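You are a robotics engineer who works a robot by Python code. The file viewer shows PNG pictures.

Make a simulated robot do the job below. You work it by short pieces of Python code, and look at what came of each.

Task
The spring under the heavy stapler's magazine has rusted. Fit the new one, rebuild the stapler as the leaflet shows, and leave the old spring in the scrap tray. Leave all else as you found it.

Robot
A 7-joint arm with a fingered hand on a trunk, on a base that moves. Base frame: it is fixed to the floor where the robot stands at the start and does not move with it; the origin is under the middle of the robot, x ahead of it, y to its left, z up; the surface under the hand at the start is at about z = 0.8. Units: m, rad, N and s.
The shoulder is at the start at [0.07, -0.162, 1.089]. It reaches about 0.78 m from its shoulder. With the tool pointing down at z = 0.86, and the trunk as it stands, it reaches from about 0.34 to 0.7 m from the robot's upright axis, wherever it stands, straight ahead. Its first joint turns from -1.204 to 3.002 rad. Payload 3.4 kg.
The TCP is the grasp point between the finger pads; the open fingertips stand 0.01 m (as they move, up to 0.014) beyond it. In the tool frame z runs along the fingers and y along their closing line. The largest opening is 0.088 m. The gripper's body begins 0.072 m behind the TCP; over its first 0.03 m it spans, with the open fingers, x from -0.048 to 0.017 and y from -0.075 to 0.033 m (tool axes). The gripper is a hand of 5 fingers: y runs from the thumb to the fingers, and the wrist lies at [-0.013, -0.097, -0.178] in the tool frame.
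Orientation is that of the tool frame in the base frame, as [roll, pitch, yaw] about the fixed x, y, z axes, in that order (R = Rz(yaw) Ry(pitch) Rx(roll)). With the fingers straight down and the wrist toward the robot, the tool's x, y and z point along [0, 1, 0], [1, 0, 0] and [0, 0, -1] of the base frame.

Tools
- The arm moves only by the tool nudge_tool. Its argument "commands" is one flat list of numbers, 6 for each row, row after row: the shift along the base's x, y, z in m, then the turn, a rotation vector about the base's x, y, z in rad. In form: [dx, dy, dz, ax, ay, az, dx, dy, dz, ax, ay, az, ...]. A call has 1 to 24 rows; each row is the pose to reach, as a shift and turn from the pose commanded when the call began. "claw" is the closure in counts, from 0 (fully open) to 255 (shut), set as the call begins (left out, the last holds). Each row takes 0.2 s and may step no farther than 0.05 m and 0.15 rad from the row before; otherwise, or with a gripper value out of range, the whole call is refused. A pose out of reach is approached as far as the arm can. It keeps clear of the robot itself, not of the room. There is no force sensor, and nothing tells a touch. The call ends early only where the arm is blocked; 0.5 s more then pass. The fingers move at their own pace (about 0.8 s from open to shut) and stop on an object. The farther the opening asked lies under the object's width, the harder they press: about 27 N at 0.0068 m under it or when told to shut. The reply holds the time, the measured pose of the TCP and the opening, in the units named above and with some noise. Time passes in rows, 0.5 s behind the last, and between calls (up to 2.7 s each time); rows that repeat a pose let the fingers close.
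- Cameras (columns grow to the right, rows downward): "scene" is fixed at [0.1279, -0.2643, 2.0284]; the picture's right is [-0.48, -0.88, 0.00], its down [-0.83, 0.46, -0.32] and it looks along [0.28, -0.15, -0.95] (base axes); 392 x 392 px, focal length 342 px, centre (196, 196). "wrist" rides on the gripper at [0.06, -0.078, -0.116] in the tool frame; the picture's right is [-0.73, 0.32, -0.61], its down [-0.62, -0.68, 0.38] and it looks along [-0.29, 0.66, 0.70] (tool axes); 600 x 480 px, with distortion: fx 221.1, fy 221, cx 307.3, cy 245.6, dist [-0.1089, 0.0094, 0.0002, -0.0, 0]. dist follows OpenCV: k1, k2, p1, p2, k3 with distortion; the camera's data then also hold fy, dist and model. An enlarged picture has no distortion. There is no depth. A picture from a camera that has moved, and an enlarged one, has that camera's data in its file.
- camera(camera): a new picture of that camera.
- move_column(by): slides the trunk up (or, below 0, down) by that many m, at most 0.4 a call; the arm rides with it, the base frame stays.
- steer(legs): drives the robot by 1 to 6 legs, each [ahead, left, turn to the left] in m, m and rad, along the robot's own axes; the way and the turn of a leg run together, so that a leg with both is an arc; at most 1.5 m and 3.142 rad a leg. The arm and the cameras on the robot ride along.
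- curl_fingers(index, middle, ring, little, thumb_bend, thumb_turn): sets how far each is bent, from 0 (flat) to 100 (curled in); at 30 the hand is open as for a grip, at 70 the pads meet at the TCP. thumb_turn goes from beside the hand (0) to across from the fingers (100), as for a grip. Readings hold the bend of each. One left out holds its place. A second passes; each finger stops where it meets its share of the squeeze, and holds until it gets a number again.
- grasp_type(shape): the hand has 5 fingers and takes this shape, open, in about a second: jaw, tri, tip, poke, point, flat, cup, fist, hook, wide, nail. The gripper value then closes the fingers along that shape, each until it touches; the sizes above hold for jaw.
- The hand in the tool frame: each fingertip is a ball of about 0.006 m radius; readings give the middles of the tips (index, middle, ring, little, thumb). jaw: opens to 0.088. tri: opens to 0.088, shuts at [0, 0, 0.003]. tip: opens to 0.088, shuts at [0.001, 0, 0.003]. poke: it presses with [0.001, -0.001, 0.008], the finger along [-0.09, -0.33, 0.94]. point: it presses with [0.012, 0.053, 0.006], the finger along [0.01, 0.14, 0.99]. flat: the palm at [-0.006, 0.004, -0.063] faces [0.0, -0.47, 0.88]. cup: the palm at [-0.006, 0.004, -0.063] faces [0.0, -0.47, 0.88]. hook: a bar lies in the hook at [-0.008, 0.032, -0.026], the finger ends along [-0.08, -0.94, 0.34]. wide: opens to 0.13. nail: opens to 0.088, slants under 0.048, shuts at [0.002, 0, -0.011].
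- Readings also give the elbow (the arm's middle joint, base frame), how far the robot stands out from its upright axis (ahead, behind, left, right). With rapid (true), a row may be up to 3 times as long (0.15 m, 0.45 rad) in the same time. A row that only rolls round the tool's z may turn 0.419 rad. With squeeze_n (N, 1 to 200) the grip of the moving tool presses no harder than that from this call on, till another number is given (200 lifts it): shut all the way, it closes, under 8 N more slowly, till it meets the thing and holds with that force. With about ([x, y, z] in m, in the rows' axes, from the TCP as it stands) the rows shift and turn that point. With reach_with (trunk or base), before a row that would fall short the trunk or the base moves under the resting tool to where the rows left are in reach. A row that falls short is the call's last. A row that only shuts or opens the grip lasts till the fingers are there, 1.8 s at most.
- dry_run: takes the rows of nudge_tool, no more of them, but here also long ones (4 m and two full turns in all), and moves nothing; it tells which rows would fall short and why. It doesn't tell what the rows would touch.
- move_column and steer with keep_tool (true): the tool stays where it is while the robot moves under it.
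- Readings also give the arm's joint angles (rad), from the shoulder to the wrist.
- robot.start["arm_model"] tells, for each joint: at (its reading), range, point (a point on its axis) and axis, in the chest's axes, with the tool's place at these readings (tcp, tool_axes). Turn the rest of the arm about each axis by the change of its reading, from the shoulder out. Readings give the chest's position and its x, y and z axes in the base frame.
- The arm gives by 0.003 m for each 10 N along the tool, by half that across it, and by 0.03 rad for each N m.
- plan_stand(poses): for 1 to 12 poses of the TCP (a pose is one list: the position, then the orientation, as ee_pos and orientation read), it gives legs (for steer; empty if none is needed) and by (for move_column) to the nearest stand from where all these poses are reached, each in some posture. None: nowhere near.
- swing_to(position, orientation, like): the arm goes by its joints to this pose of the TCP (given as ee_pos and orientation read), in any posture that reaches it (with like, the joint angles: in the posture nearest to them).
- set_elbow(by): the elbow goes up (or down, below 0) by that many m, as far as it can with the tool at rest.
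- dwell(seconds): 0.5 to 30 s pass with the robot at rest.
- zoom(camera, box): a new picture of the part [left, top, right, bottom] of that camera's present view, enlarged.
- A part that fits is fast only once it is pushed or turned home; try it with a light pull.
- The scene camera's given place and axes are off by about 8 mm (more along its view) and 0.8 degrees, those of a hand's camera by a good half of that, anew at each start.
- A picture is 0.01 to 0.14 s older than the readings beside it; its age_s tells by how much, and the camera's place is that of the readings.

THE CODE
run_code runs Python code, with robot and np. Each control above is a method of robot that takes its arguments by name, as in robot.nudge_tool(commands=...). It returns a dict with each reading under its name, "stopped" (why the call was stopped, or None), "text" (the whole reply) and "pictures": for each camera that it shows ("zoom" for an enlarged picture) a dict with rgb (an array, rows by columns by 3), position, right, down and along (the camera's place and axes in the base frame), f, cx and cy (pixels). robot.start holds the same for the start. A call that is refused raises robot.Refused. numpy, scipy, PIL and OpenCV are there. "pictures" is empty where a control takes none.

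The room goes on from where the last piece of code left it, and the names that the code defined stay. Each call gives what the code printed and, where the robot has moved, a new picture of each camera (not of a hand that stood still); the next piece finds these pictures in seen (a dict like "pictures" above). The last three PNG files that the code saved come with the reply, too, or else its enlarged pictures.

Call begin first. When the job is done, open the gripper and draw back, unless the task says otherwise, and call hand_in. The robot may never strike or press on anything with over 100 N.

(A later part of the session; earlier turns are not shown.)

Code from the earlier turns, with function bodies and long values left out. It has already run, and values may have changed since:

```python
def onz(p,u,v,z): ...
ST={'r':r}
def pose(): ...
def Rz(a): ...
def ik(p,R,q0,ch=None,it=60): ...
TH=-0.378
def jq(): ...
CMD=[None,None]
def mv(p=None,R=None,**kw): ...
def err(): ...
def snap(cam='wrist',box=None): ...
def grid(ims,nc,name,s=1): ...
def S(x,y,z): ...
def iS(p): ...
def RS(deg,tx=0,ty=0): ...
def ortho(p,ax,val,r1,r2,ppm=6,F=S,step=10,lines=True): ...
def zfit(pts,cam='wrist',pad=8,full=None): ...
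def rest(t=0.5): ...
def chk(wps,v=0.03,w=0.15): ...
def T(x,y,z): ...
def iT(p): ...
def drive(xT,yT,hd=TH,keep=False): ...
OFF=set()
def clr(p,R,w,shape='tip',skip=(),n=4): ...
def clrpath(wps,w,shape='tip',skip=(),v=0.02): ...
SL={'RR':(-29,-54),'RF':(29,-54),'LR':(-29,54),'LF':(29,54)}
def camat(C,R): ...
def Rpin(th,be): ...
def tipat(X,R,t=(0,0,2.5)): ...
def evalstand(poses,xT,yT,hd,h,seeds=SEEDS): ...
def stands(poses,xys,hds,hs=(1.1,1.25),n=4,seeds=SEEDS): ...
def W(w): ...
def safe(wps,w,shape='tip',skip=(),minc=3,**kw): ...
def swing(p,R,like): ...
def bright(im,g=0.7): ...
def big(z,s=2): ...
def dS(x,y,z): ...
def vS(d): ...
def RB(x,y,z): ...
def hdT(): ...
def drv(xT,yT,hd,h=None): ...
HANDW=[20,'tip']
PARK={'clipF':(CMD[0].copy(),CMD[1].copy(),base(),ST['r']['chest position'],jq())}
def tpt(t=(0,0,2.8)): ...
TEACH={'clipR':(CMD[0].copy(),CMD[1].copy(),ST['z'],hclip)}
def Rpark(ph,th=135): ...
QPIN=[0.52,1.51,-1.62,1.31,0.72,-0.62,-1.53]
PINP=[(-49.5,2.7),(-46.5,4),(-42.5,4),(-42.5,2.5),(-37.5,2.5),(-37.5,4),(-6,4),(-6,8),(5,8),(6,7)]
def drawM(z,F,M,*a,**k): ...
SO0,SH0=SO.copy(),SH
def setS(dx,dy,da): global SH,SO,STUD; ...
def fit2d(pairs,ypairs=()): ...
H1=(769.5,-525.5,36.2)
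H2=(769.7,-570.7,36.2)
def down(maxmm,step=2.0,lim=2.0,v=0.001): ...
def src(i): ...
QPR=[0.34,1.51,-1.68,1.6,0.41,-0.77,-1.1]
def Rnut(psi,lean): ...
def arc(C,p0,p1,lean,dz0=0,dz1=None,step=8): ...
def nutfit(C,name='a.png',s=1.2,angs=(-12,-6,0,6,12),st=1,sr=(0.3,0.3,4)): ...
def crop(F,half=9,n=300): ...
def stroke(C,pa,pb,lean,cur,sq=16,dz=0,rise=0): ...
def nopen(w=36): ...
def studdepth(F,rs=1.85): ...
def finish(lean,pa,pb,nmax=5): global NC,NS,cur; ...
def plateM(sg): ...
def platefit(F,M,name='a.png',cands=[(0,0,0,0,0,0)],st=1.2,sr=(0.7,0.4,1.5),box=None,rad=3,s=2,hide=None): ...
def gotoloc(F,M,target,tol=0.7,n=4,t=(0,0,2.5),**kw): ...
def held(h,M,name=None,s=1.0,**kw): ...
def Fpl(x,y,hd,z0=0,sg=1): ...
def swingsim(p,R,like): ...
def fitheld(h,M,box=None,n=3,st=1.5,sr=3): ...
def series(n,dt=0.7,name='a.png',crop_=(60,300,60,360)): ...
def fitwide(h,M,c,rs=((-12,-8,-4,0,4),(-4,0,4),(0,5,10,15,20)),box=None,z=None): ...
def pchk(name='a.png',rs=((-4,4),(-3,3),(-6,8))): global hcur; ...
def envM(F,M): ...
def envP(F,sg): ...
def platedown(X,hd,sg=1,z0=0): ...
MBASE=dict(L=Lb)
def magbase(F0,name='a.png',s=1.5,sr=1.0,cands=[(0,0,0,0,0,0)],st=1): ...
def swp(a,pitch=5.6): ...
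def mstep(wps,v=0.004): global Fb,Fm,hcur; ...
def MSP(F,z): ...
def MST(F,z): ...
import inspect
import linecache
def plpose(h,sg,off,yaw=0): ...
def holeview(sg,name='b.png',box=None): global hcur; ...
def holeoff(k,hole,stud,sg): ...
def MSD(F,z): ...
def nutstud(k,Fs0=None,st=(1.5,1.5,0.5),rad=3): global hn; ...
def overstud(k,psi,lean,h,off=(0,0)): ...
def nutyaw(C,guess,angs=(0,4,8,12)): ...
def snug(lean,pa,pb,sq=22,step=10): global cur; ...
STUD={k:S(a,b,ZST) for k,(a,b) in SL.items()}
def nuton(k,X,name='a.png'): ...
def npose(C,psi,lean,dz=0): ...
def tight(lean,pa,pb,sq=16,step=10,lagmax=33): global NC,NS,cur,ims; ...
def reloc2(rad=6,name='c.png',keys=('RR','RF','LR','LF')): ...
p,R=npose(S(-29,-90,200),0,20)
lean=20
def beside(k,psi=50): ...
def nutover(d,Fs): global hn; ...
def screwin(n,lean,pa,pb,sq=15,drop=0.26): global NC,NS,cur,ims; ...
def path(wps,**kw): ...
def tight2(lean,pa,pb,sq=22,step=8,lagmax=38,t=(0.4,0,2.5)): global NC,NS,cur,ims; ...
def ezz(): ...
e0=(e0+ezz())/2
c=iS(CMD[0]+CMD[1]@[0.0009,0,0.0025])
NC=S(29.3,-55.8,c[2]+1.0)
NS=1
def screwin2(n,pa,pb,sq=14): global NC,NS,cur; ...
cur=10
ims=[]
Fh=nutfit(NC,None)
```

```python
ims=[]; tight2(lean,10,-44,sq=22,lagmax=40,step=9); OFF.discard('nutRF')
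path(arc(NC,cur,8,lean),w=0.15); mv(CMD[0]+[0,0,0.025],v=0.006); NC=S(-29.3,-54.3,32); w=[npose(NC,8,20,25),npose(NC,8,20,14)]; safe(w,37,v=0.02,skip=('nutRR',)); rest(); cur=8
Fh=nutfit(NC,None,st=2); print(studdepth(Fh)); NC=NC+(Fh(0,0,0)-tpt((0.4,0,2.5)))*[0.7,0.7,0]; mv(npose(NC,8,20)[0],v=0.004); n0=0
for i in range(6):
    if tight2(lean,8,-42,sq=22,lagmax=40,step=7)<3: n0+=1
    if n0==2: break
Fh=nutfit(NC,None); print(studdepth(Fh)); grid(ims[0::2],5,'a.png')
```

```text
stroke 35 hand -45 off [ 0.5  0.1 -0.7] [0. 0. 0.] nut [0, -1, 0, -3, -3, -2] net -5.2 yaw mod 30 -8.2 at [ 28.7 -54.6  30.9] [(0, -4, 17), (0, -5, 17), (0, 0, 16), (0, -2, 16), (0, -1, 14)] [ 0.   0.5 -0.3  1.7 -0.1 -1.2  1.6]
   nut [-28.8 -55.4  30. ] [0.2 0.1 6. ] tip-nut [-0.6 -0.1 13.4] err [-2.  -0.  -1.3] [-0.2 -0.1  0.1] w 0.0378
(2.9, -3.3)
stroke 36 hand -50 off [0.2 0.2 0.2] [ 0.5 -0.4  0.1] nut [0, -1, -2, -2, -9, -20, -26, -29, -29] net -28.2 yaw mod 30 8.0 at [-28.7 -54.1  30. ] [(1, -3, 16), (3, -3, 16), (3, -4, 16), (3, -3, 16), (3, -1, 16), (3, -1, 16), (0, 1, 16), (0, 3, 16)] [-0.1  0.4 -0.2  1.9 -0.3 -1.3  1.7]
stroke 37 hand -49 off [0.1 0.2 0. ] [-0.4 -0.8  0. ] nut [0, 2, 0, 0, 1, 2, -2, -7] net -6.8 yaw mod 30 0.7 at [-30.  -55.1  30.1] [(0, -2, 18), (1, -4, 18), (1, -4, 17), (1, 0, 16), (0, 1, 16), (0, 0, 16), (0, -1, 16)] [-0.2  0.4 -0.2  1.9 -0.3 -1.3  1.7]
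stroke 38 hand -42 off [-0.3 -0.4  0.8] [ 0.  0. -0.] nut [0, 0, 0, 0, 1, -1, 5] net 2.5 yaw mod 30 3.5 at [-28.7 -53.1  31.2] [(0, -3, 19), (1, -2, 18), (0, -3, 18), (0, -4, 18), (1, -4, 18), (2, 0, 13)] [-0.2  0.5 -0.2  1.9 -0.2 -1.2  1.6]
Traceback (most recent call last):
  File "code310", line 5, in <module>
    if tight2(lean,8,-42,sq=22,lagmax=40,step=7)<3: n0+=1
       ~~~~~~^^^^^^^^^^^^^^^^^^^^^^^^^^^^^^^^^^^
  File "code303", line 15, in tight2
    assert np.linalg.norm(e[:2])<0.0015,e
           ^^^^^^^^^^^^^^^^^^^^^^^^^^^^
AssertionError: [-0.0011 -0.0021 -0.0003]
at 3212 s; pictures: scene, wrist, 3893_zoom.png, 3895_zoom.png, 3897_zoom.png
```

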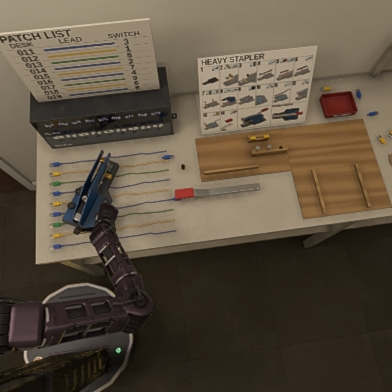

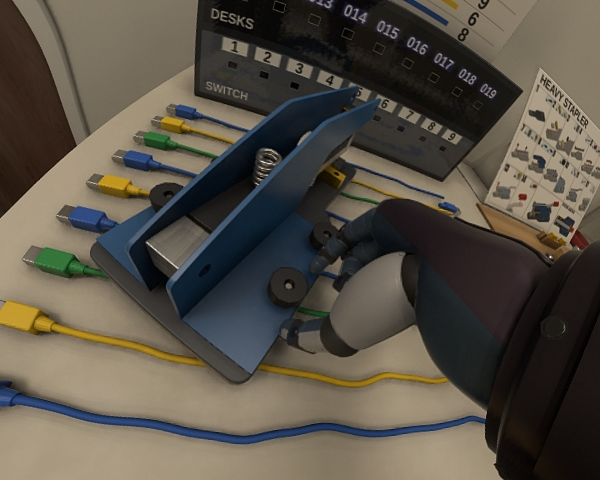

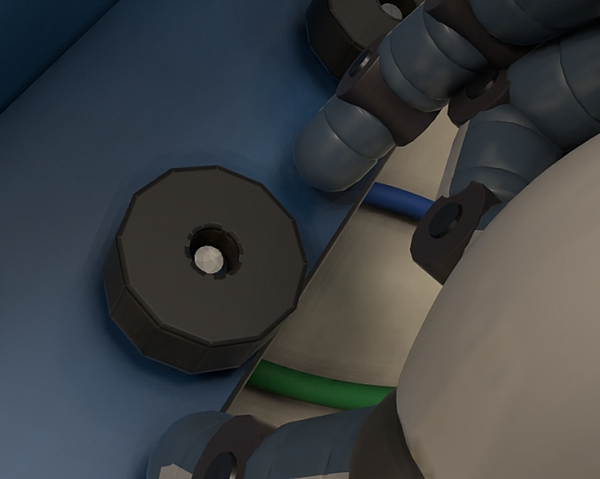

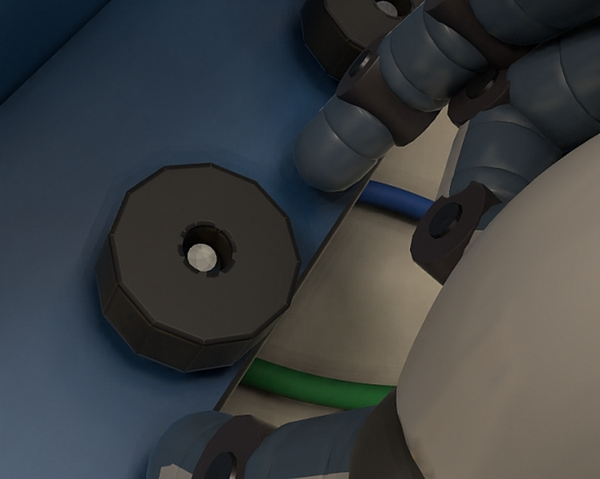

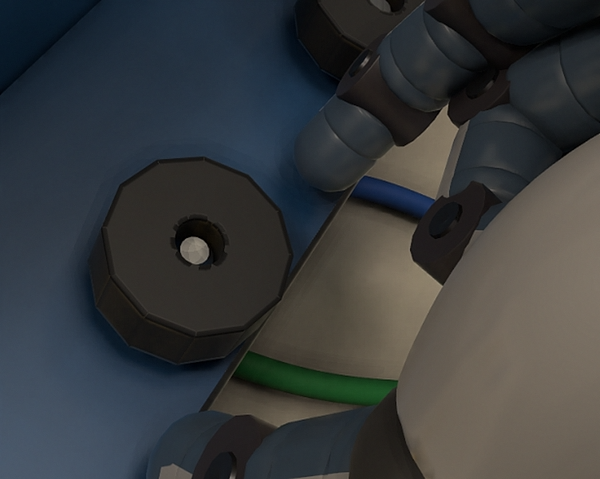

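```python
mv(CMD[0]+dS(0,-3,30),v=0.006); R=Rnut(10,5); safe([(tipat(S(0,-70,120),CMD[1]),None),(tipat(S(10,-50,200),R),R)],37,v=0.025); rest(); print(jq())
z=zfit([S(x,y,16) for x in (-110,190) for y in (-75,110)],pad=0); ST['z']=z; zb=big(z,2); drawM(zb,S,MBASE,(255,0,0)); grid([zb['rgb']],1,'a.png')
```

```text
[ 0.278  1.121 -0.457  2.138  0.623 -1.265  1.054]
at 3216 s; pictures: scene, wrist, a.png
```

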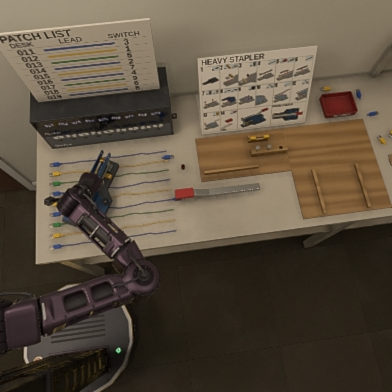

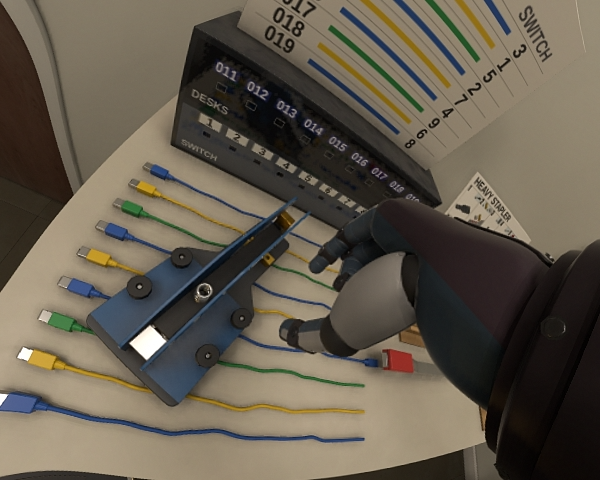

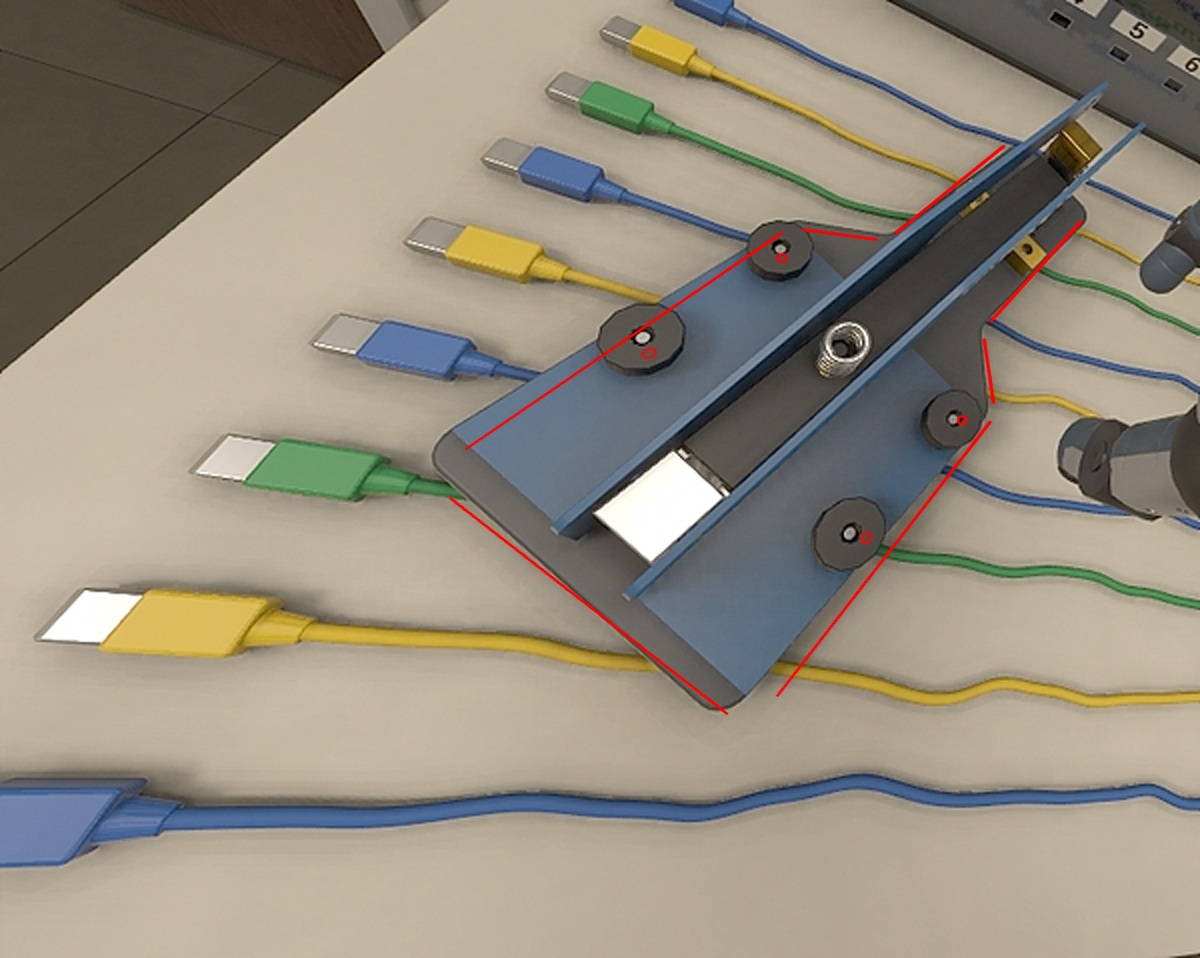

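```python
prs=[(SL[k],iS(onz(zb,*uv,STUD[k][2]))) for k,uv in dict(LF=(780,248),LR=(642,337),RF=(953,418),RR=(850,533)).items()]; r=fit2d(prs); setS(*r[:3])
grid([ortho(z,'z',3,(-110,60),(40,130),6,S,10)],1,'a.png')
for R in (RS(0,-15),RS(-30,-15),RS(-60,-10),RS(-90,-10),RS(30,-15)):
    w=[(tipat(S(-40,90,160),R),R),(tipat(S(-40,86,11),R),R),(tipat(S(-40,76,11),R),R)]; print(chk(w+[(tipat(S(-40,48,11),R),R)]),clr(*w[-1],2,n=4))
```

```text
fit2d [ 0.19  4.94 -2.44] [-0.2 -0.2  0.1 -0.1 -0.1  0.   0.2  0.3]
stapler now off its first place by [-5.  23.5  0. ] -8.26
(-0.042, 0.946, array([ 1.1 ,  0.49, -2.04,  1.57,  0.49, -1.4 ,  1.99])) [(3.9, 'index', 'base'), (3.9, 'middle', 'nutLR'), (4.3, 'thumb', 'base'), (5.0, 'index', 'nutLR')]
(-0.063, 0.937, array([ 1.26,  0.2 , -2.38,  1.35,  1.  , -1.41,  2.51])) [(-1.6, 'index', 'nutLR'), (0.1, 'index', 'base'), (0.4, 'index', 'plateL'), (2.8, 'middle', 'nutLR')]
(-0.067, 0.936, array([ 1.26,  0.12, -2.41,  1.14,  1.35, -1.41,  2.79])) [(-10.4, 'index', 'nutLR'), (-5.4, 'index', 'plateL'), (-3.6, 'index', 'base'), (-0.9, 'index', 'studs')]
(-0.063, 0.931, array([ 1.21,  0.  , -2.51,  0.76,  1.8 , -1.41,  2.9 ])) [(-8.4, 'index', 'nutLR'), (-5.9, 'index', 'plateL'), (-4.9, 'index', 'base'), (0.9, 'index', 'studs')]
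(-0.003, 0.954, array([ 0.9 ,  0.7 , -1.7 ,  1.66,  0.33, -1.13,  1.32])) [(0.1, 'thumb', 'plateL'), (0.3, 'thumb', 'base'), (4.6, 'index', 'table'), (5.8, 'middle', 'nutLR')]
at 3216 s; pictures: a.png
```

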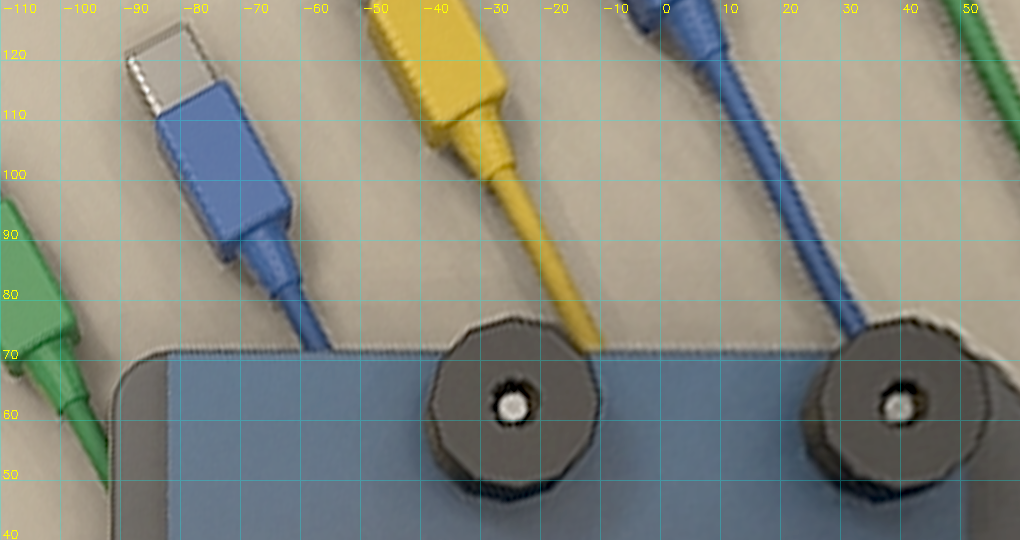

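```python
w=[(T(600,0,240),Rnut(0,0)),(RB(0.38,-0.30,1.05),Rnut(-10,-15))]; print(chk(w)); safe(w,37,v=0.03)
drv(0.23,0.61,25,1.3); print(jq(),iT(pose()[0]))
p,R=npose(S(-35,100,170),0,-20); safe([(p+[0,0,0.03],CMD[1])],37,v=0.03); swing(p,R,[0.36,1.5,-1.5,1.8,0.1,-0.95,2.0]); print(jq())
mv(claw=255,sq=25); HANDW[0]=0
w=[(tipat(S(-38,88,60),R),R),(tipat(S(-38,84,13),R),R)]; print(chk(w+[(tipat(S(-28,45,13),R),R)]),clrpath(w,2),clr(tipat(S(-38,74,13),R),R,2)); safe(w,2,v=0.015); rest()
z=snap('wrist',[150,150,450,390]); zb=big(z,1.5); drawM(zb,S,MBASE,(255,0,0)); grid([zb['rgb']],1,'a.png')
```

```text
(-0.134, 1.148, array([ 1.71,  1.19, -2.  ,  2.41,  0.84, -1.41,  1.82]))
Traceback (most recent call last):
  File "code313", line 1, in <module>
    w=[(T(600,0,240),Rnut(0,0)),(RB(0.38,-0.30,1.05),Rnut(-10,-15))]; print(chk(w)); safe(w,37,v=0.03)
                                                                                     ~~~~^^^^^^^^^^^^^
  File "code38", line 17, in safe
    if c[0]<0.02 or c[1]<0.9 or k[0]<minc: raise Exception('unsafe %s %s'%(c,k))
                                           ^^^^^^^^^^^^^^^^^^^^^^^^^^^^^^^^^^^^^
Exception: unsafe (-0.134, 1.148, array([ 1.71,  1.19, -2.  ,  2.41,  0.84, -1.41,  1.82])) (57.0, 'wrist', 'leaflet')
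at 3216 s; pictures: none, as the robot has not moved
```

```python
safe([(T(600,30,230),None)],37,v=0.03)
drv(0.23,0.61,25,1.3); print(jq(),iT(pose()[0]))
p,R=npose(S(-35,100,170),0,-20); swingsim(p,R,np.array([0.36,1.5,-1.5,1.8,0.1,-0.95,2.0])); swing(p+[0,0,0.04],R,[0.36,1.5,-1.5,1.8,0.1,-0.95,2.0]); print(jq())
mv(claw=255,sq=25); HANDW[0]=0
w=[(tipat(S(-38,88,60),R),R),(tipat(S(-38,84,13),R),R)]; print(chk(w+[(tipat(S(-28,45,13),R),R)]),clrpath(w,2),clr(tipat(S(-38,74,13),R),R,2)); safe(w,2,v=0.015); rest()
z=snap('wrist',[150,150,450,390]); zb=big(z,1.5); drawM(zb,S,MBASE,(255,0,0)); grid([zb['rgb']],1,'a.png')
```

```text
base [0.4305 0.4856 0.077 ] T [0.2209 0.6102]
[ 0.133  1.382 -0.361  2.206  0.747 -1.103  1.136] [744.8127 505.7887 230.    ]
[ 0.29  1.87 -1.24  2.1   0.46 -1.03  1.87] 0.39 tcp [658. 224. 166.] [744. 508. 231.] elbow [482. 216. 432.] [522. 238. 560.]
[ 0.312  1.984 -1.201  2.18   0.55  -1.014  1.813]
(0.39, 0.945, array([ 0.01,  1.45, -1.24,  1.56,  0.14, -0.82,  2.11])) (7.5, 'index', 'table') [(1.8, 'index', 'base'), (2.3, 'thumb', 'base'), (2.8, 'index', 'nutLR'), (3.5, 'index', 'plateL')]
at 3230 s; pictures: scene, wrist, a.png
```

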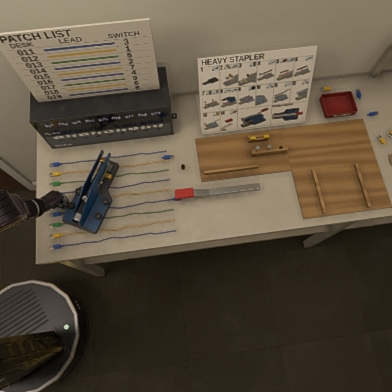

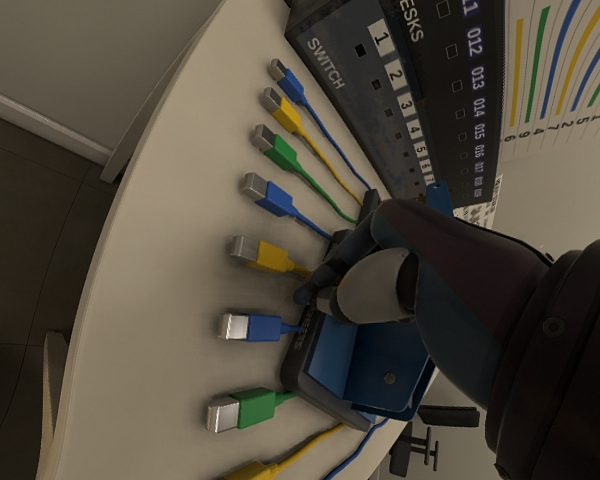

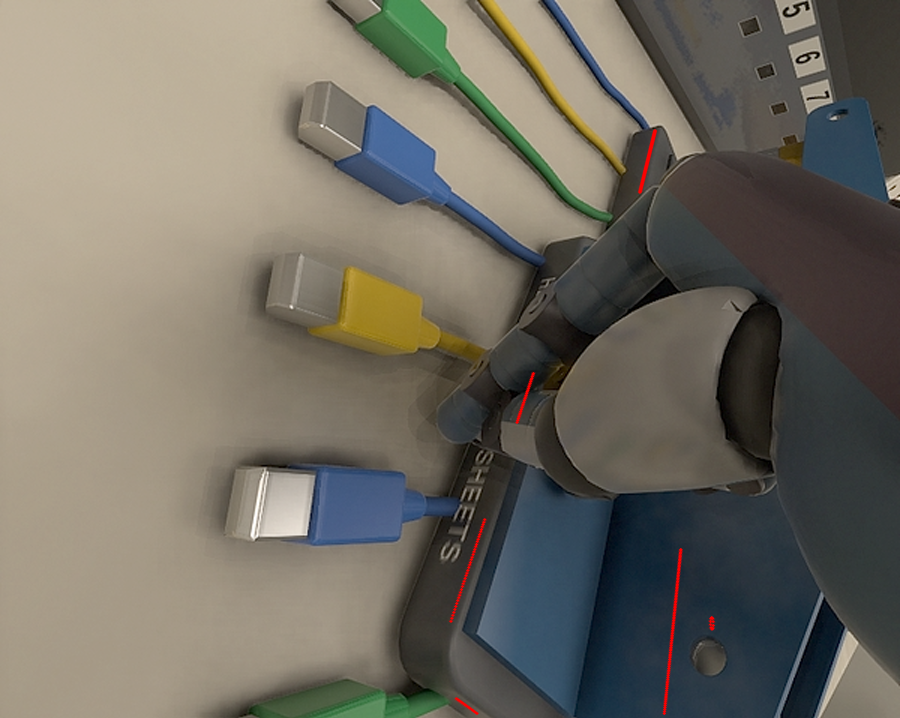

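```python
print(ST['r']['fingertips']); mv(claw=W(8),hold=1); HANDW[0]=8; print(ST['r']['fingertips'])
dv=(SO0+Rz(SH0)@np.array([-0.038,0.068,0])-S(-38,68,0))*[1,1,0]; print(vS(dv))
mv(CMD[0]+dS(0,-9,0),v=0.002); p0=CMD[0].copy(); R0=CMD[1].copy(); ims=[]
for k in (0.25,0.5,0.75,1.0):
    mv(p0+dv*k,Rz(np.radians(8*k))@R0,v=0.0015); f=ST['r']['fingertips']; print(k,vS(err()[0]),f[0],f[4]); z=snap('wrist',[150,150,450,390]); zb=big(z,1.0); drawM(zb,S,MBASE,(255,0,0)); ims.append(zb['rgb'])
    if np.linalg.norm(err()[0])>0.007: break
grid(ims,2,'a.png')
```

```text
[[0.0031, -0.0047, 0.0014], [-0.0079, -0.0028, -0.0403], [-0.0214, -0.0062, -0.0472], [-0.031, -0.0067, -0.0523], [-0.0063, 0.0005, 0.0009]]
[[0.0014, 0.0096, 0.0043], [-0.0076, -0.003, -0.0383], [-0.0214, -0.0062, -0.0472], [-0.031, -0.0067, -0.0523], [-0.0002, -0.0115, 0.0023]]
[ -1.1 -28.8   0. ]
0.25 [-1.8  5.8  0.9] [0.0011, 0.0099, 0.0023] [0.0025, -0.0097, 0.0035]
0.5 [0.8 9.2 0.8] [0.0007, 0.0086, 0.0031] [0.0019, -0.0108, 0.0021]
at 3238 s; pictures: scene, wrist, a.png
```

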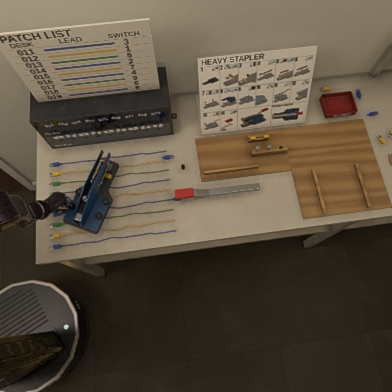

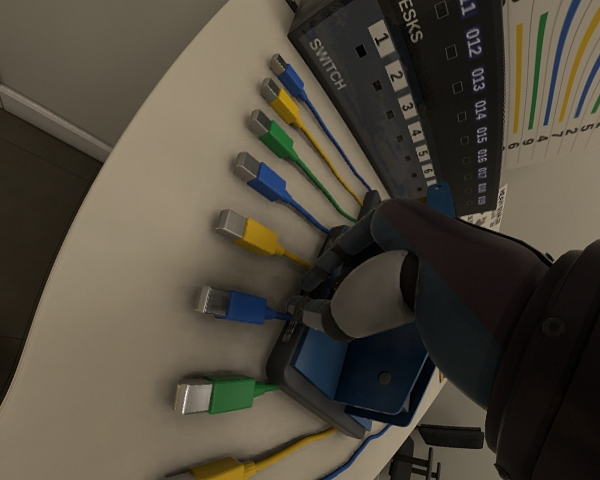

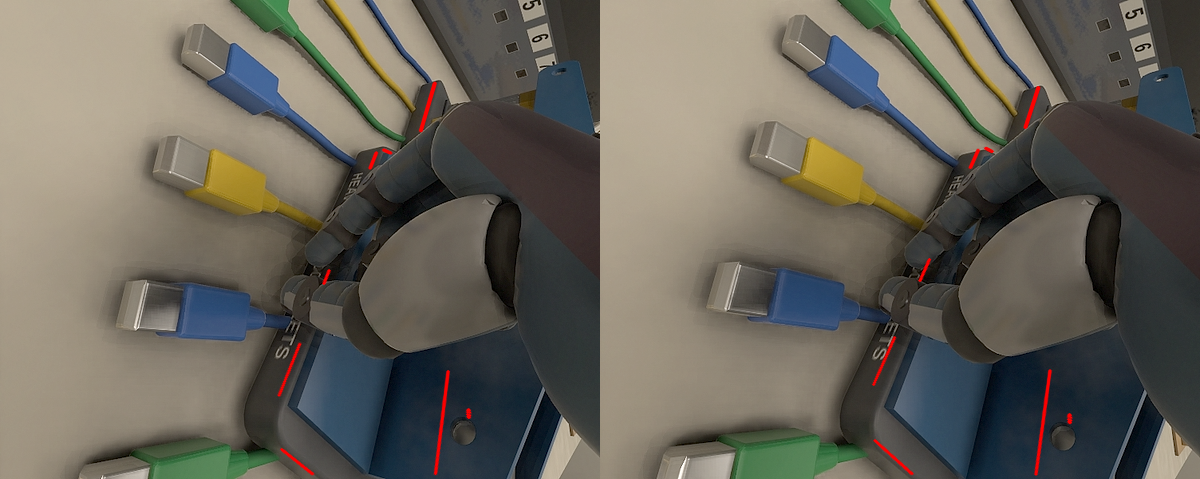

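```python
print(np.degrees(err()[1]).round(1),ST['r']['fingertips'],ST['r']['bend']); m,Rm=pose(); print(clr(m,Rm,8,n=6))
a=snap('scene',[20,165,100,245])['rgb']; mv(CMD[0]+dS(0,7,0),v=0.002); rest(); print(vS(err()[0])); b=snap('wrist',[230,190,400,326])['rgb']; grid([bright(a),bright(b)],2,'a.png',1.5)
```

```text
[ 0.7 -0.4 -0.1] [[0.0007, 0.0086, 0.0031], [-0.0076, -0.003, -0.0383], [-0.0214, -0.0062, -0.0472], [-0.031, -0.0067, -0.0523], [0.0019, -0.0108, 0.0021]] [67.0, 93.0, 95.0, 96.0, 65.0, 100.0]
[(-2.5, 'thumb', 'base'), (-1.6, 'index', 'base'), (-1.3, 'thumb', 'plateL'), (-0.2, 'index', 'nutLR'), (0.1, 'index', 'plateL'), (4.2, 'middle', 'nutLR')]
[-0.1  2.6  0.9]
at 3240 s; pictures: scene, wrist, a.png
```

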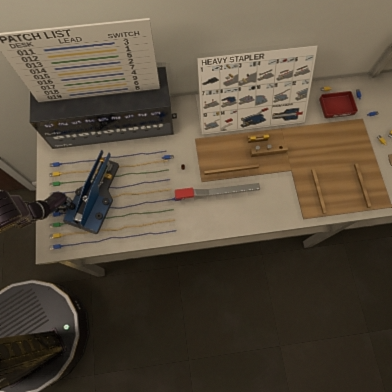

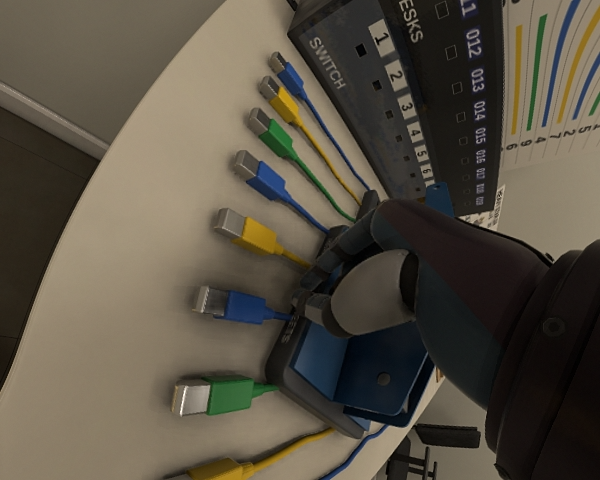

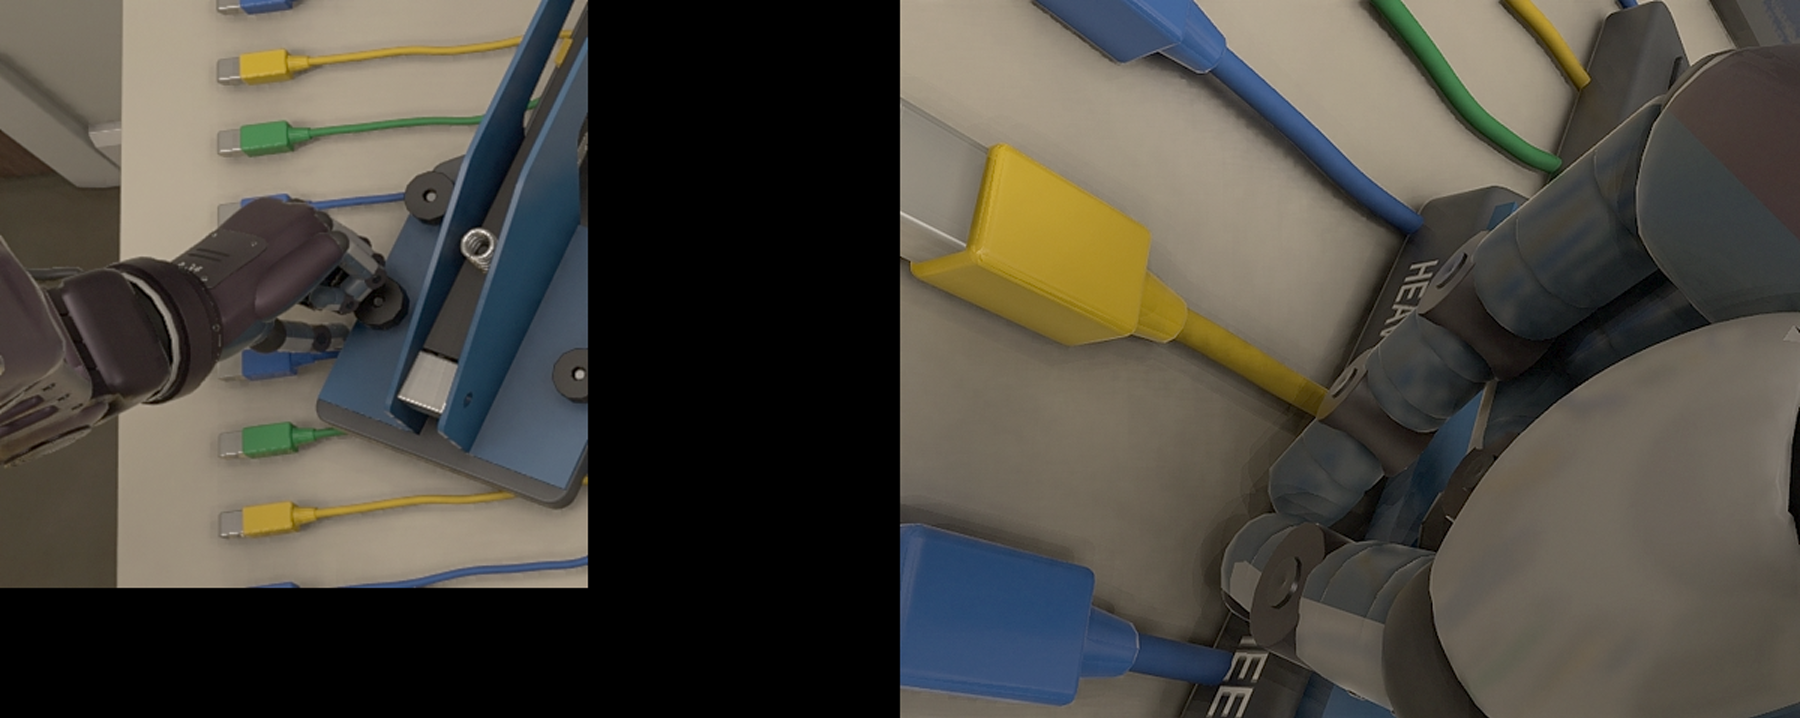

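```python
mv(CMD[0]+dS(0,6,0),v=0.002); R=npose(S(0,0,0),2,-24)[1]; m=iS(CMD[0]); mv(tipat(S(-46,77,8.8),R),R,v=0.002); rest(); print(clr(*pose(),8,n=5),vS(err()[0]))
p0=CMD[0].copy(); ims=[]
for dy in (6,9,12,15):
    mv(p0+dS(0,-dy,max(0,dy-6)*0.15),v=0.0015); f=ST['r']['fingertips']; print(dy,vS(err()[0]),iS(pose()[0]).round(1),f[0],f[4])
    if np.linalg.norm(err()[0])>0.0065: break
z=snap('wrist',[150,150,450,390]); zb=big(z,1.5); drawM(zb,S,MBASE,(255,0,0)); grid([zb['rgb']],1,'a.png')
```

```text
[(4.5, 'index', 'table'), (4.8, 'thumb', 'base'), (4.9, 'index', 'base'), (5.9, 'thumb', 'table'), (6.8, 'thumb', 'plateL')] [-1.2 -0.3  1.2]
6 [1.2 1.7 0.2] [-44.9  73.7  11.3] [0.0014, 0.0096, 0.004] [0.0012, -0.0096, 0.0028]
9 [0.5 2.6 0.7] [-45.6  71.7  12.2] [0.0014, 0.0096, 0.004] [0.0019, -0.011, 0.0036]
12 [-0.1  5.7  0.1] [-46.1  71.7  12.1] [0.0014, 0.0096, 0.004] [0.0011, -0.0105, 0.0022]
15 [ 0.6  8.1 -0.3] [-45.4  71.2  12.1] [0.0014, 0.0096, 0.004] [0.001, -0.0097, 0.0029]
at 3247 s; pictures: scene, wrist, a.png
```

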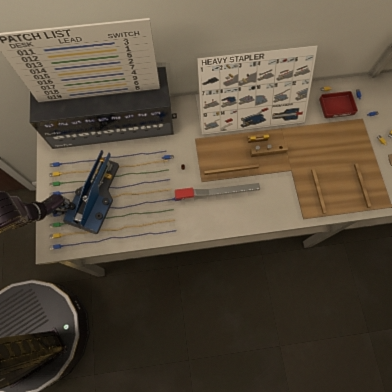

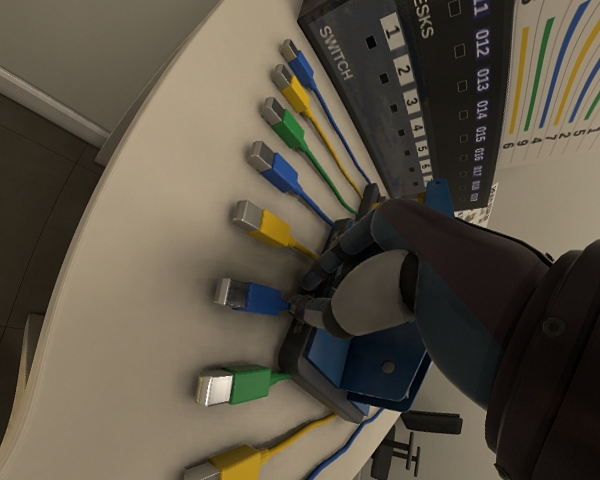

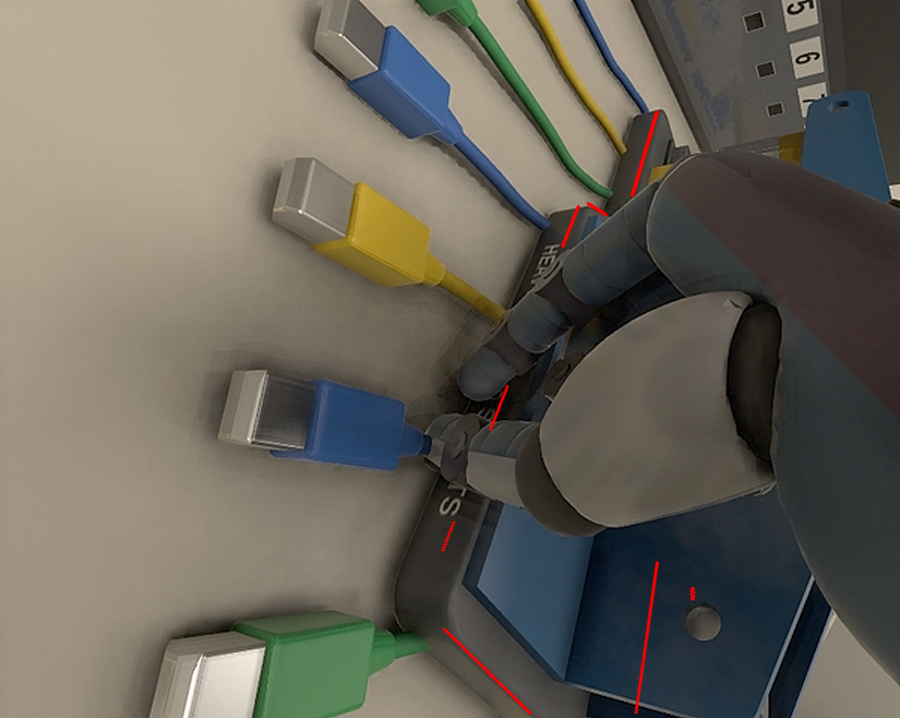

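```python
mv(CMD[0]+dS(0,18,0),v=0.003); mv(CMD[0]+[0,0,0.03],v=0.006); R=RS(-20,-10); safe([(tipat(S(-10,100,140),R),R),(tipat(S(10,0,210),RS(-20)),RS(-20))],8,v=0.025,claw=W(30)); HANDW[0]=30; rest(); r=reloc2(5); setS(*r[:3])
print(PINP, QPR, QPIN, H1, H2)
for k in ('pinF','pinR'): print(k,iT(PARK[k][0]),PARK[k][2:]); print(TEACH[k][3:])
```

```text
fit2d [-0.08 -2.82  0.88] [ 0.   0.1 -0.1  0.   0.  -0.1 -0.   0. ]
stapler now off its first place by [-5.4 20.8  0. ] -7.38
[(-49.5, 2.7), (-46.5, 4), (-42.5, 4), (-42.5, 2.5), (-37.5, 2.5), (-37.5, 4), (-6, 4), (-6, 8), (5, 8), (6, 7)] [0.34, 1.51, -1.68, 1.6, 0.41, -0.77, -1.1] [0.52, 1.51, -1.62, 1.31, 0.72, -0.62, -1.53] (769.5, -525.5, 36.2) (769.7, -570.7, 36.2)
pinF [ 767.3338 -524.3738   62.5836] (array([ 0.049 , -0.3426,  0.055 ]), [0.0492, -0.3455, 1.2415], array([ 1.098,  1.403, -1.974,  1.703, -0.593, -0.485,  1.271]))
((array([0.0008, 0.0015, 0.0039]), array([[-0.0006, -0.0005,  0.0006],
       [-0.0007,  0.    , -0.0007],
       [ 0.0004, -0.0009, -0.0004]])), array([ 0.8145,  0.4956, -0.366 ]), [0.816, 0.49, 1.2988], array([-0.117,  1.463, -0.819,  1.26 ,  0.754, -0.703, -1.712]))
pinR [ 766.4032 -573.0959   60.4362] (array([ 0.04  , -0.3848,  0.051 ]), [0.0394, -0.3861, 1.2736], array([ 1.183,  1.302, -2.227,  1.604, -0.815, -0.586,  1.593]))
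((array([0.0004, 0.0013, 0.0036]), array([[-0.0006, -0.0005,  0.0006],
       [-0.0007,  0.    , -0.0007],
       [ 0.0004, -0.0009, -0.0004]])), array([ 0.6722,  0.5521, -0.383 ]), [0.67, 0.5488, 1.2997], array([-0.133,  1.485, -1.108,  1.574,  0.328, -0.78 , -1.115]))
at 3253 s; pictures: scene, wrist, c.png
```

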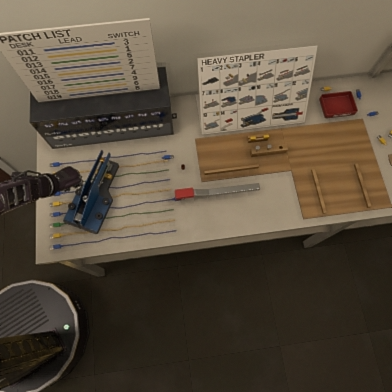

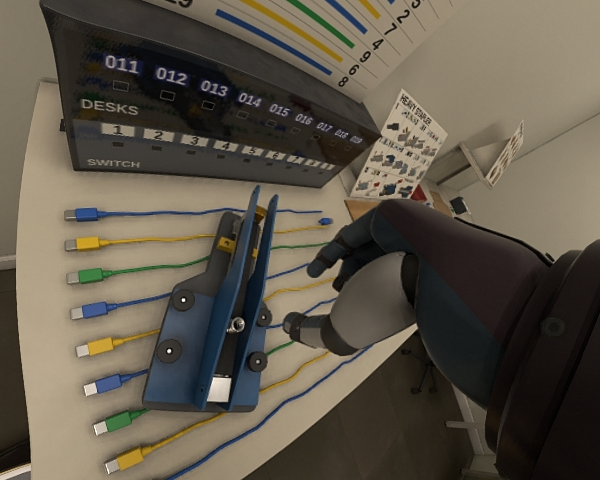

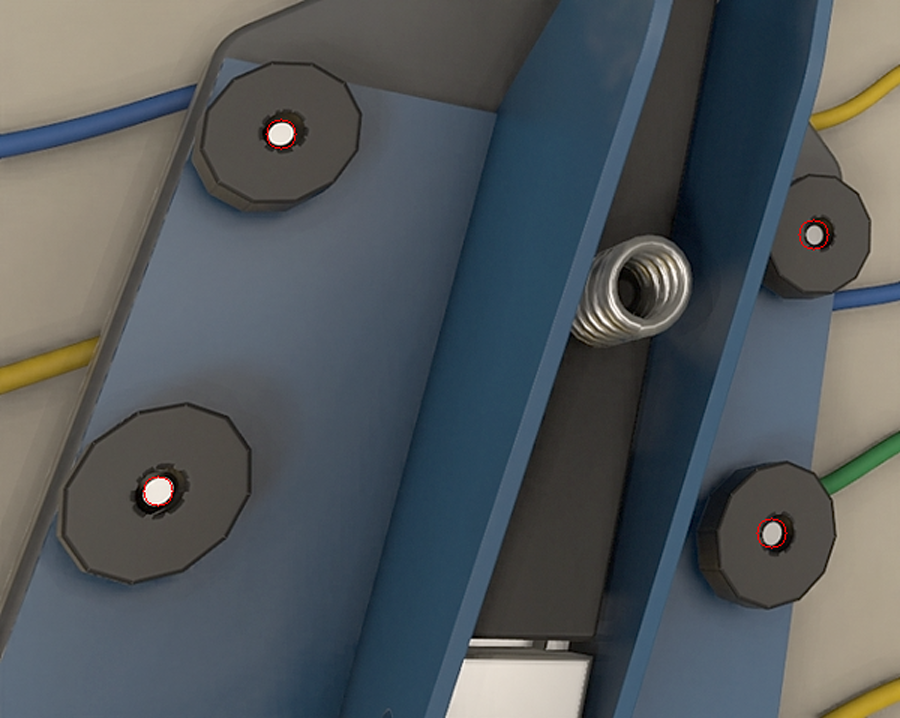

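```python
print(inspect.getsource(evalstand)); Rp=Rpin(135,120)
PR_=[(tipat(S(-61.5,85,52),Rp),Rp),(tipat(S(-61.5,21.5,52),Rp),Rp),(tipat(S(-61.5,100,150),Rp),Rp)]
PF_=[(tipat(S(176.5,85,95),Rp),Rp),(tipat(S(176.5,21.5,95),Rp),Rp),(tipat(S(176.5,100,170),Rp),Rp)]
stands(PR_,[(x,y) for x in (0.36,0.42,0.5) for y in (0.72,0.76,0.8)],[-10,0,10],hs=(1.3,),n=6,seeds=[QPR]); print()
stands(PF_,[(x,y) for x in (0.5,0.58,0.64) for y in (0.72,0.76)],[-10,0,10],hs=(1.3,),n=6,seeds=[QPIN])
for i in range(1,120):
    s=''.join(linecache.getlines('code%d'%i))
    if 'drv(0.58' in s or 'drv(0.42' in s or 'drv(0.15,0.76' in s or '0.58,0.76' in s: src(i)
```

```text
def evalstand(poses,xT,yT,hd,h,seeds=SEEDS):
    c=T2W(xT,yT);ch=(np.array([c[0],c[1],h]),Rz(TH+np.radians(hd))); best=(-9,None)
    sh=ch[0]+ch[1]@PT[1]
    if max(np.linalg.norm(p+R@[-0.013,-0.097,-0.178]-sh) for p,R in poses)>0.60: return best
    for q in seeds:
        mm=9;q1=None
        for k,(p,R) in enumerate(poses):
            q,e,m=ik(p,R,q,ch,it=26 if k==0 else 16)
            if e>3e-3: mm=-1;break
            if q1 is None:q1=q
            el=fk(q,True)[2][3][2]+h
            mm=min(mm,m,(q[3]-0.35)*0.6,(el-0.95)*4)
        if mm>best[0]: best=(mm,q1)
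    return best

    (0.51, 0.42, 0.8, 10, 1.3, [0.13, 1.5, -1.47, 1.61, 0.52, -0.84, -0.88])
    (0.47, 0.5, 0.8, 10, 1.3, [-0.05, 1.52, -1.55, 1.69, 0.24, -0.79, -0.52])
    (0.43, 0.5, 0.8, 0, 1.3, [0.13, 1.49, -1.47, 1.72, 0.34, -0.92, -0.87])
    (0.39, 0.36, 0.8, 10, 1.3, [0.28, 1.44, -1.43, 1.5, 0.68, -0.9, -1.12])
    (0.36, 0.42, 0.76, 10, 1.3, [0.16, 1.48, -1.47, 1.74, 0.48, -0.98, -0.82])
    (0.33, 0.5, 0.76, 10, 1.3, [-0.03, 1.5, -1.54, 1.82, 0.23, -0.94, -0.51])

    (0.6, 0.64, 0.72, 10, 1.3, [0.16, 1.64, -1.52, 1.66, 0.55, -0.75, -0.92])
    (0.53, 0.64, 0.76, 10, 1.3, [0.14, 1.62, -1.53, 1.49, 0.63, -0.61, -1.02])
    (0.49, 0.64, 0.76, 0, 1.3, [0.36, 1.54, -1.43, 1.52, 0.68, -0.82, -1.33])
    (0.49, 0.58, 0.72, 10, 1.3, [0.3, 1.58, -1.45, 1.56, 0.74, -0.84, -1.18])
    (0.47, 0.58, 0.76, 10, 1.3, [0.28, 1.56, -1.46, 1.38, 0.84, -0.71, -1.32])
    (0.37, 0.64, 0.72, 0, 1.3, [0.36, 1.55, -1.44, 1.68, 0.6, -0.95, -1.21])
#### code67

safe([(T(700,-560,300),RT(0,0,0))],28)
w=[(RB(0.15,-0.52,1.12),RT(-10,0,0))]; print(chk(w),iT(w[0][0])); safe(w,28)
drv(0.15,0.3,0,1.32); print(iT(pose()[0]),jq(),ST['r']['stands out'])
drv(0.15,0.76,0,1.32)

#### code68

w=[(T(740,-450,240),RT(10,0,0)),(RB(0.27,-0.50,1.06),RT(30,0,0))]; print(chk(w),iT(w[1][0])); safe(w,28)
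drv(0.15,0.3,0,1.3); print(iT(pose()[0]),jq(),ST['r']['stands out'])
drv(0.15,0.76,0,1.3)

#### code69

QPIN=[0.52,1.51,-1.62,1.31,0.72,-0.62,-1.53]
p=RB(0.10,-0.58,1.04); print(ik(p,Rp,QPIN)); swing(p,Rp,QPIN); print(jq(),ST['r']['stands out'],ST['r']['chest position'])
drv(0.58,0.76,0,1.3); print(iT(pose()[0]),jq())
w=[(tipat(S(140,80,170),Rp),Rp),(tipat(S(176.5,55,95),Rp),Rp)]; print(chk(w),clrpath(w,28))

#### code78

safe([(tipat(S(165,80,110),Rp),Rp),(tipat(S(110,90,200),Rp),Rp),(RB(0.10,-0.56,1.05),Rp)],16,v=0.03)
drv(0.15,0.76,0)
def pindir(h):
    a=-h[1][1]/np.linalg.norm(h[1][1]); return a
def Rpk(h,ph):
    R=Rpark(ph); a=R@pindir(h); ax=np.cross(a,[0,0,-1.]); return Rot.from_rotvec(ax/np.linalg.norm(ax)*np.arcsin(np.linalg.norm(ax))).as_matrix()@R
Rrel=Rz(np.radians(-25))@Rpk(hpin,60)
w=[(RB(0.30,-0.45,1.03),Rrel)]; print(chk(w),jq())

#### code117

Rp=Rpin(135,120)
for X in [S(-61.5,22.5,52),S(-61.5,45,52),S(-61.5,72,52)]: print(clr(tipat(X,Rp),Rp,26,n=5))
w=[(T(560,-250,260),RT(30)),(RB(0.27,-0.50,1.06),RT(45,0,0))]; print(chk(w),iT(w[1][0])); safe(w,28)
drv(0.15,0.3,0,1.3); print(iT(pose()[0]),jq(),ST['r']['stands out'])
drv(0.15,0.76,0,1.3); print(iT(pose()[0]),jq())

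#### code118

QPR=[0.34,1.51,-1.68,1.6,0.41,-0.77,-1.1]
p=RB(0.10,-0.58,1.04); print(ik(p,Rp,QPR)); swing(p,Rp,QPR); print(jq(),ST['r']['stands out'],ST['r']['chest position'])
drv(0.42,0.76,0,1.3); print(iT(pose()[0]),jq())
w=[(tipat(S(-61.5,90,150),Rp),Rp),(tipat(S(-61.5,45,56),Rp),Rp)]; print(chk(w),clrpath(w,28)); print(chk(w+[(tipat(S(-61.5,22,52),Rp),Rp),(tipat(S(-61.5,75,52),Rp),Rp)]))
at 3253 s; pictures: none, as the robot has not moved
```

```python
for a in (-55,-65,-75):
  for psi in (0,-20):
    R=RS(psi,a); p=camat(S(-61.5,210,52),R); w=[(S(0,110,200),RS(psi,-30)),(p+[0,0,0.08],R),(p,R)]; print(a,psi,iS(p).round(),chk(w),clrpath(w,30))
```

```text
-55 0 [11. 83. 37.] (-0.069, 0.924, array([ 0.43,  1.18, -1.38,  1.34,  0.34, -1.41,  1.4 ])) (7.5, 'index', 'nutLF')
-55 -20 [-14.  71.  55.] (-0.201, 0.915, array([ 0.78,  1.14, -1.93,  1.42,  0.54, -1.41,  1.91])) (8.9, 'thumb', 'nutLR')
-65 0 [11. 82. 60.] (-0.141, 0.923, array([ 0.79,  1.13, -1.89,  1.33,  0.5 , -1.41,  1.44])) (20.7, 'index', 'nutLF')
-65 -20 [-14.  73.  79.] (-0.309, 0.915, array([ 0.94,  1.08, -2.14,  1.44,  0.63, -1.41,  1.87])) (31.8, 'thumb', 'nutLR')
-75 0 [11. 85. 82.] (-0.226, 0.92, array([ 1.01,  1.03, -2.24,  1.3 ,  0.65, -1.41,  1.44])) (35.9, 'cam', 'table')
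-75 -20 [-14.  80. 102.] (-0.454, 0.915, array([ 1.11,  0.96, -2.41,  1.44,  0.79, -1.41,  1.87])) (27.9, 'cam', 'table')
at 3253 s; pictures: none, as the robot has not moved
```

```python
safe([(CMD[0]+[0,0,0.03],None)],30); drive(0.165,0.55,TH+np.radians(25)); drv(0.175,-0.345,25,1.26); print(jq(),iT(pose()[0]))
Rk=Rpark(60); pk_=tipat(T(769.7,-570.7,56),Rk); q0=PARK['pinR'][4]
swingsim(pk_+[0,0,0.12],Rk,np.array(q0)); w=[(pk_+[0,0,0.12],Rk),(pk_+[0,0,0.025],Rk)]; print(chk(w+[(pk_,Rk)]),clr(pk_,Rk,24,n=5))
```

```text
base [0.3614 0.4494 0.062 ] T [0.17   0.5511]
base [ 0.0341 -0.3653  0.047 ] T [ 0.1665 -0.3269]
base [ 0.0331 -0.3868  0.064 ] T [ 0.1735 -0.3473]
[ 0.23   2.269 -1.408  1.883  0.681 -0.295  2.142] [ 591.5538 -844.2822  243.6   ]
[ 0.75  1.62 -1.35  1.94  0.02 -0.44  0.62] 0.58 tcp [ 592. -843.  154.] [ 768. -570.  246.] elbow [ 382. -748.  457.] [ 451. -707.  636.]
(0.335, 0.961, array([ 0.28,  1.33, -1.06,  1.62, -0.51, -0.41,  1.01])) [(2.0, 'index', 'pinF'), (4.0, 'index', 'pinR'), (4.0, 'thumb', 'pinR'), (13.6, 'index', 'blocks'), (14.7, 'thumb', 'blocks')]
at 3265 s; pictures: scene, wrist
```

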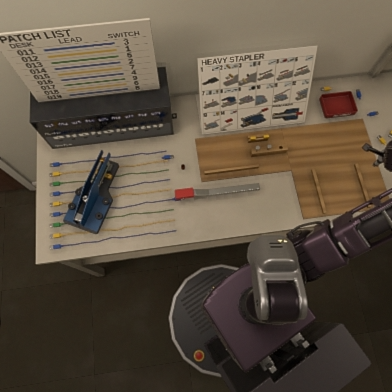

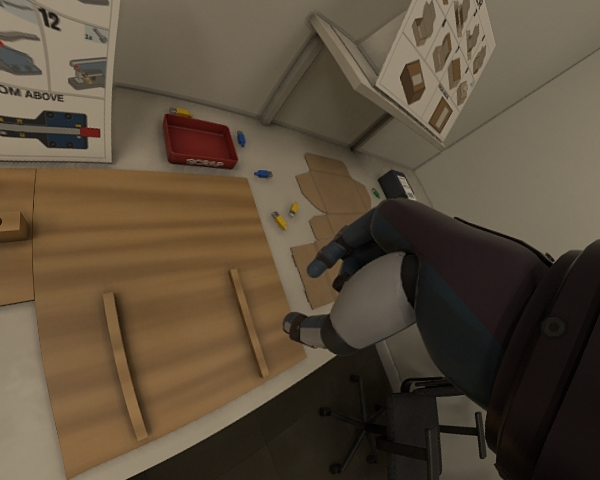

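```python
for ph in (10,25,40,50,60):
    Rk=Rpark(ph); pk_=tipat(T(769.7,-570.7,56),Rk); out=[]
    for sd in (q0,[0.3,1.5,-1.3,1.7,0.3,-0.6,1.5]):
        q,e,m=ik(pk_,Rk,np.array(sd)); out.append((q.round(2).tolist(),round(m,2) if e<2e-3 else -1))
    print(ph,out,clr(pk_,Rk,26,n=3))
```

```text
10 [([0.75, 1.08, -1.43, 1.59, 0.12, -1.31, 1.05], np.float64(0.1)), ([0.58, 1.06, -1.18, 1.59, 0.06, -1.32, 0.94], np.float64(0.1))] [(5.0, 'index', 'pinR'), (5.0, 'thumb', 'pinR'), (14.4, 'index', 'blocks')]
25 [([0.58, 1.17, -1.28, 1.67, -0.04, -1.09, 0.94], np.float64(0.32)), ([0.4, 1.14, -1.04, 1.67, -0.06, -1.09, 0.84], np.float64(0.33))] [(5.0, 'index', 'pinR'), (5.0, 'thumb', 'pinR'), (12.4, 'index', 'pinF')]
40 [([0.51, 1.26, -1.28, 1.69, -0.19, -0.82, 0.94], np.float64(0.59)), ([0.35, 1.24, -1.06, 1.69, -0.18, -0.81, 0.85], np.float64(0.6))] [(5.0, 'index', 'pinR'), (5.0, 'thumb', 'pinR'), (5.8, 'index', 'pinF')]
50 [([0.49, 1.31, -1.29, 1.67, -0.34, -0.63, 0.98], np.float64(0.78)), ([0.33, 1.3, -1.08, 1.67, -0.31, -0.62, 0.9], np.float64(0.8))] [(3.0, 'index', 'pinF'), (5.0, 'index', 'pinR'), (5.0, 'thumb', 'pinR')]
60 [([0.47, 1.35, -1.29, 1.62, -0.57, -0.44, 1.12], np.float64(0.89)), ([0.3, 1.34, -1.08, 1.62, -0.52, -0.42, 1.02], np.float64(0.89))] [(1.5, 'index', 'pinF'), (5.0, 'index', 'pinR'), (5.0, 'thumb', 'pinR')]
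at 3265 s; pictures: none, as the robot has not moved
```

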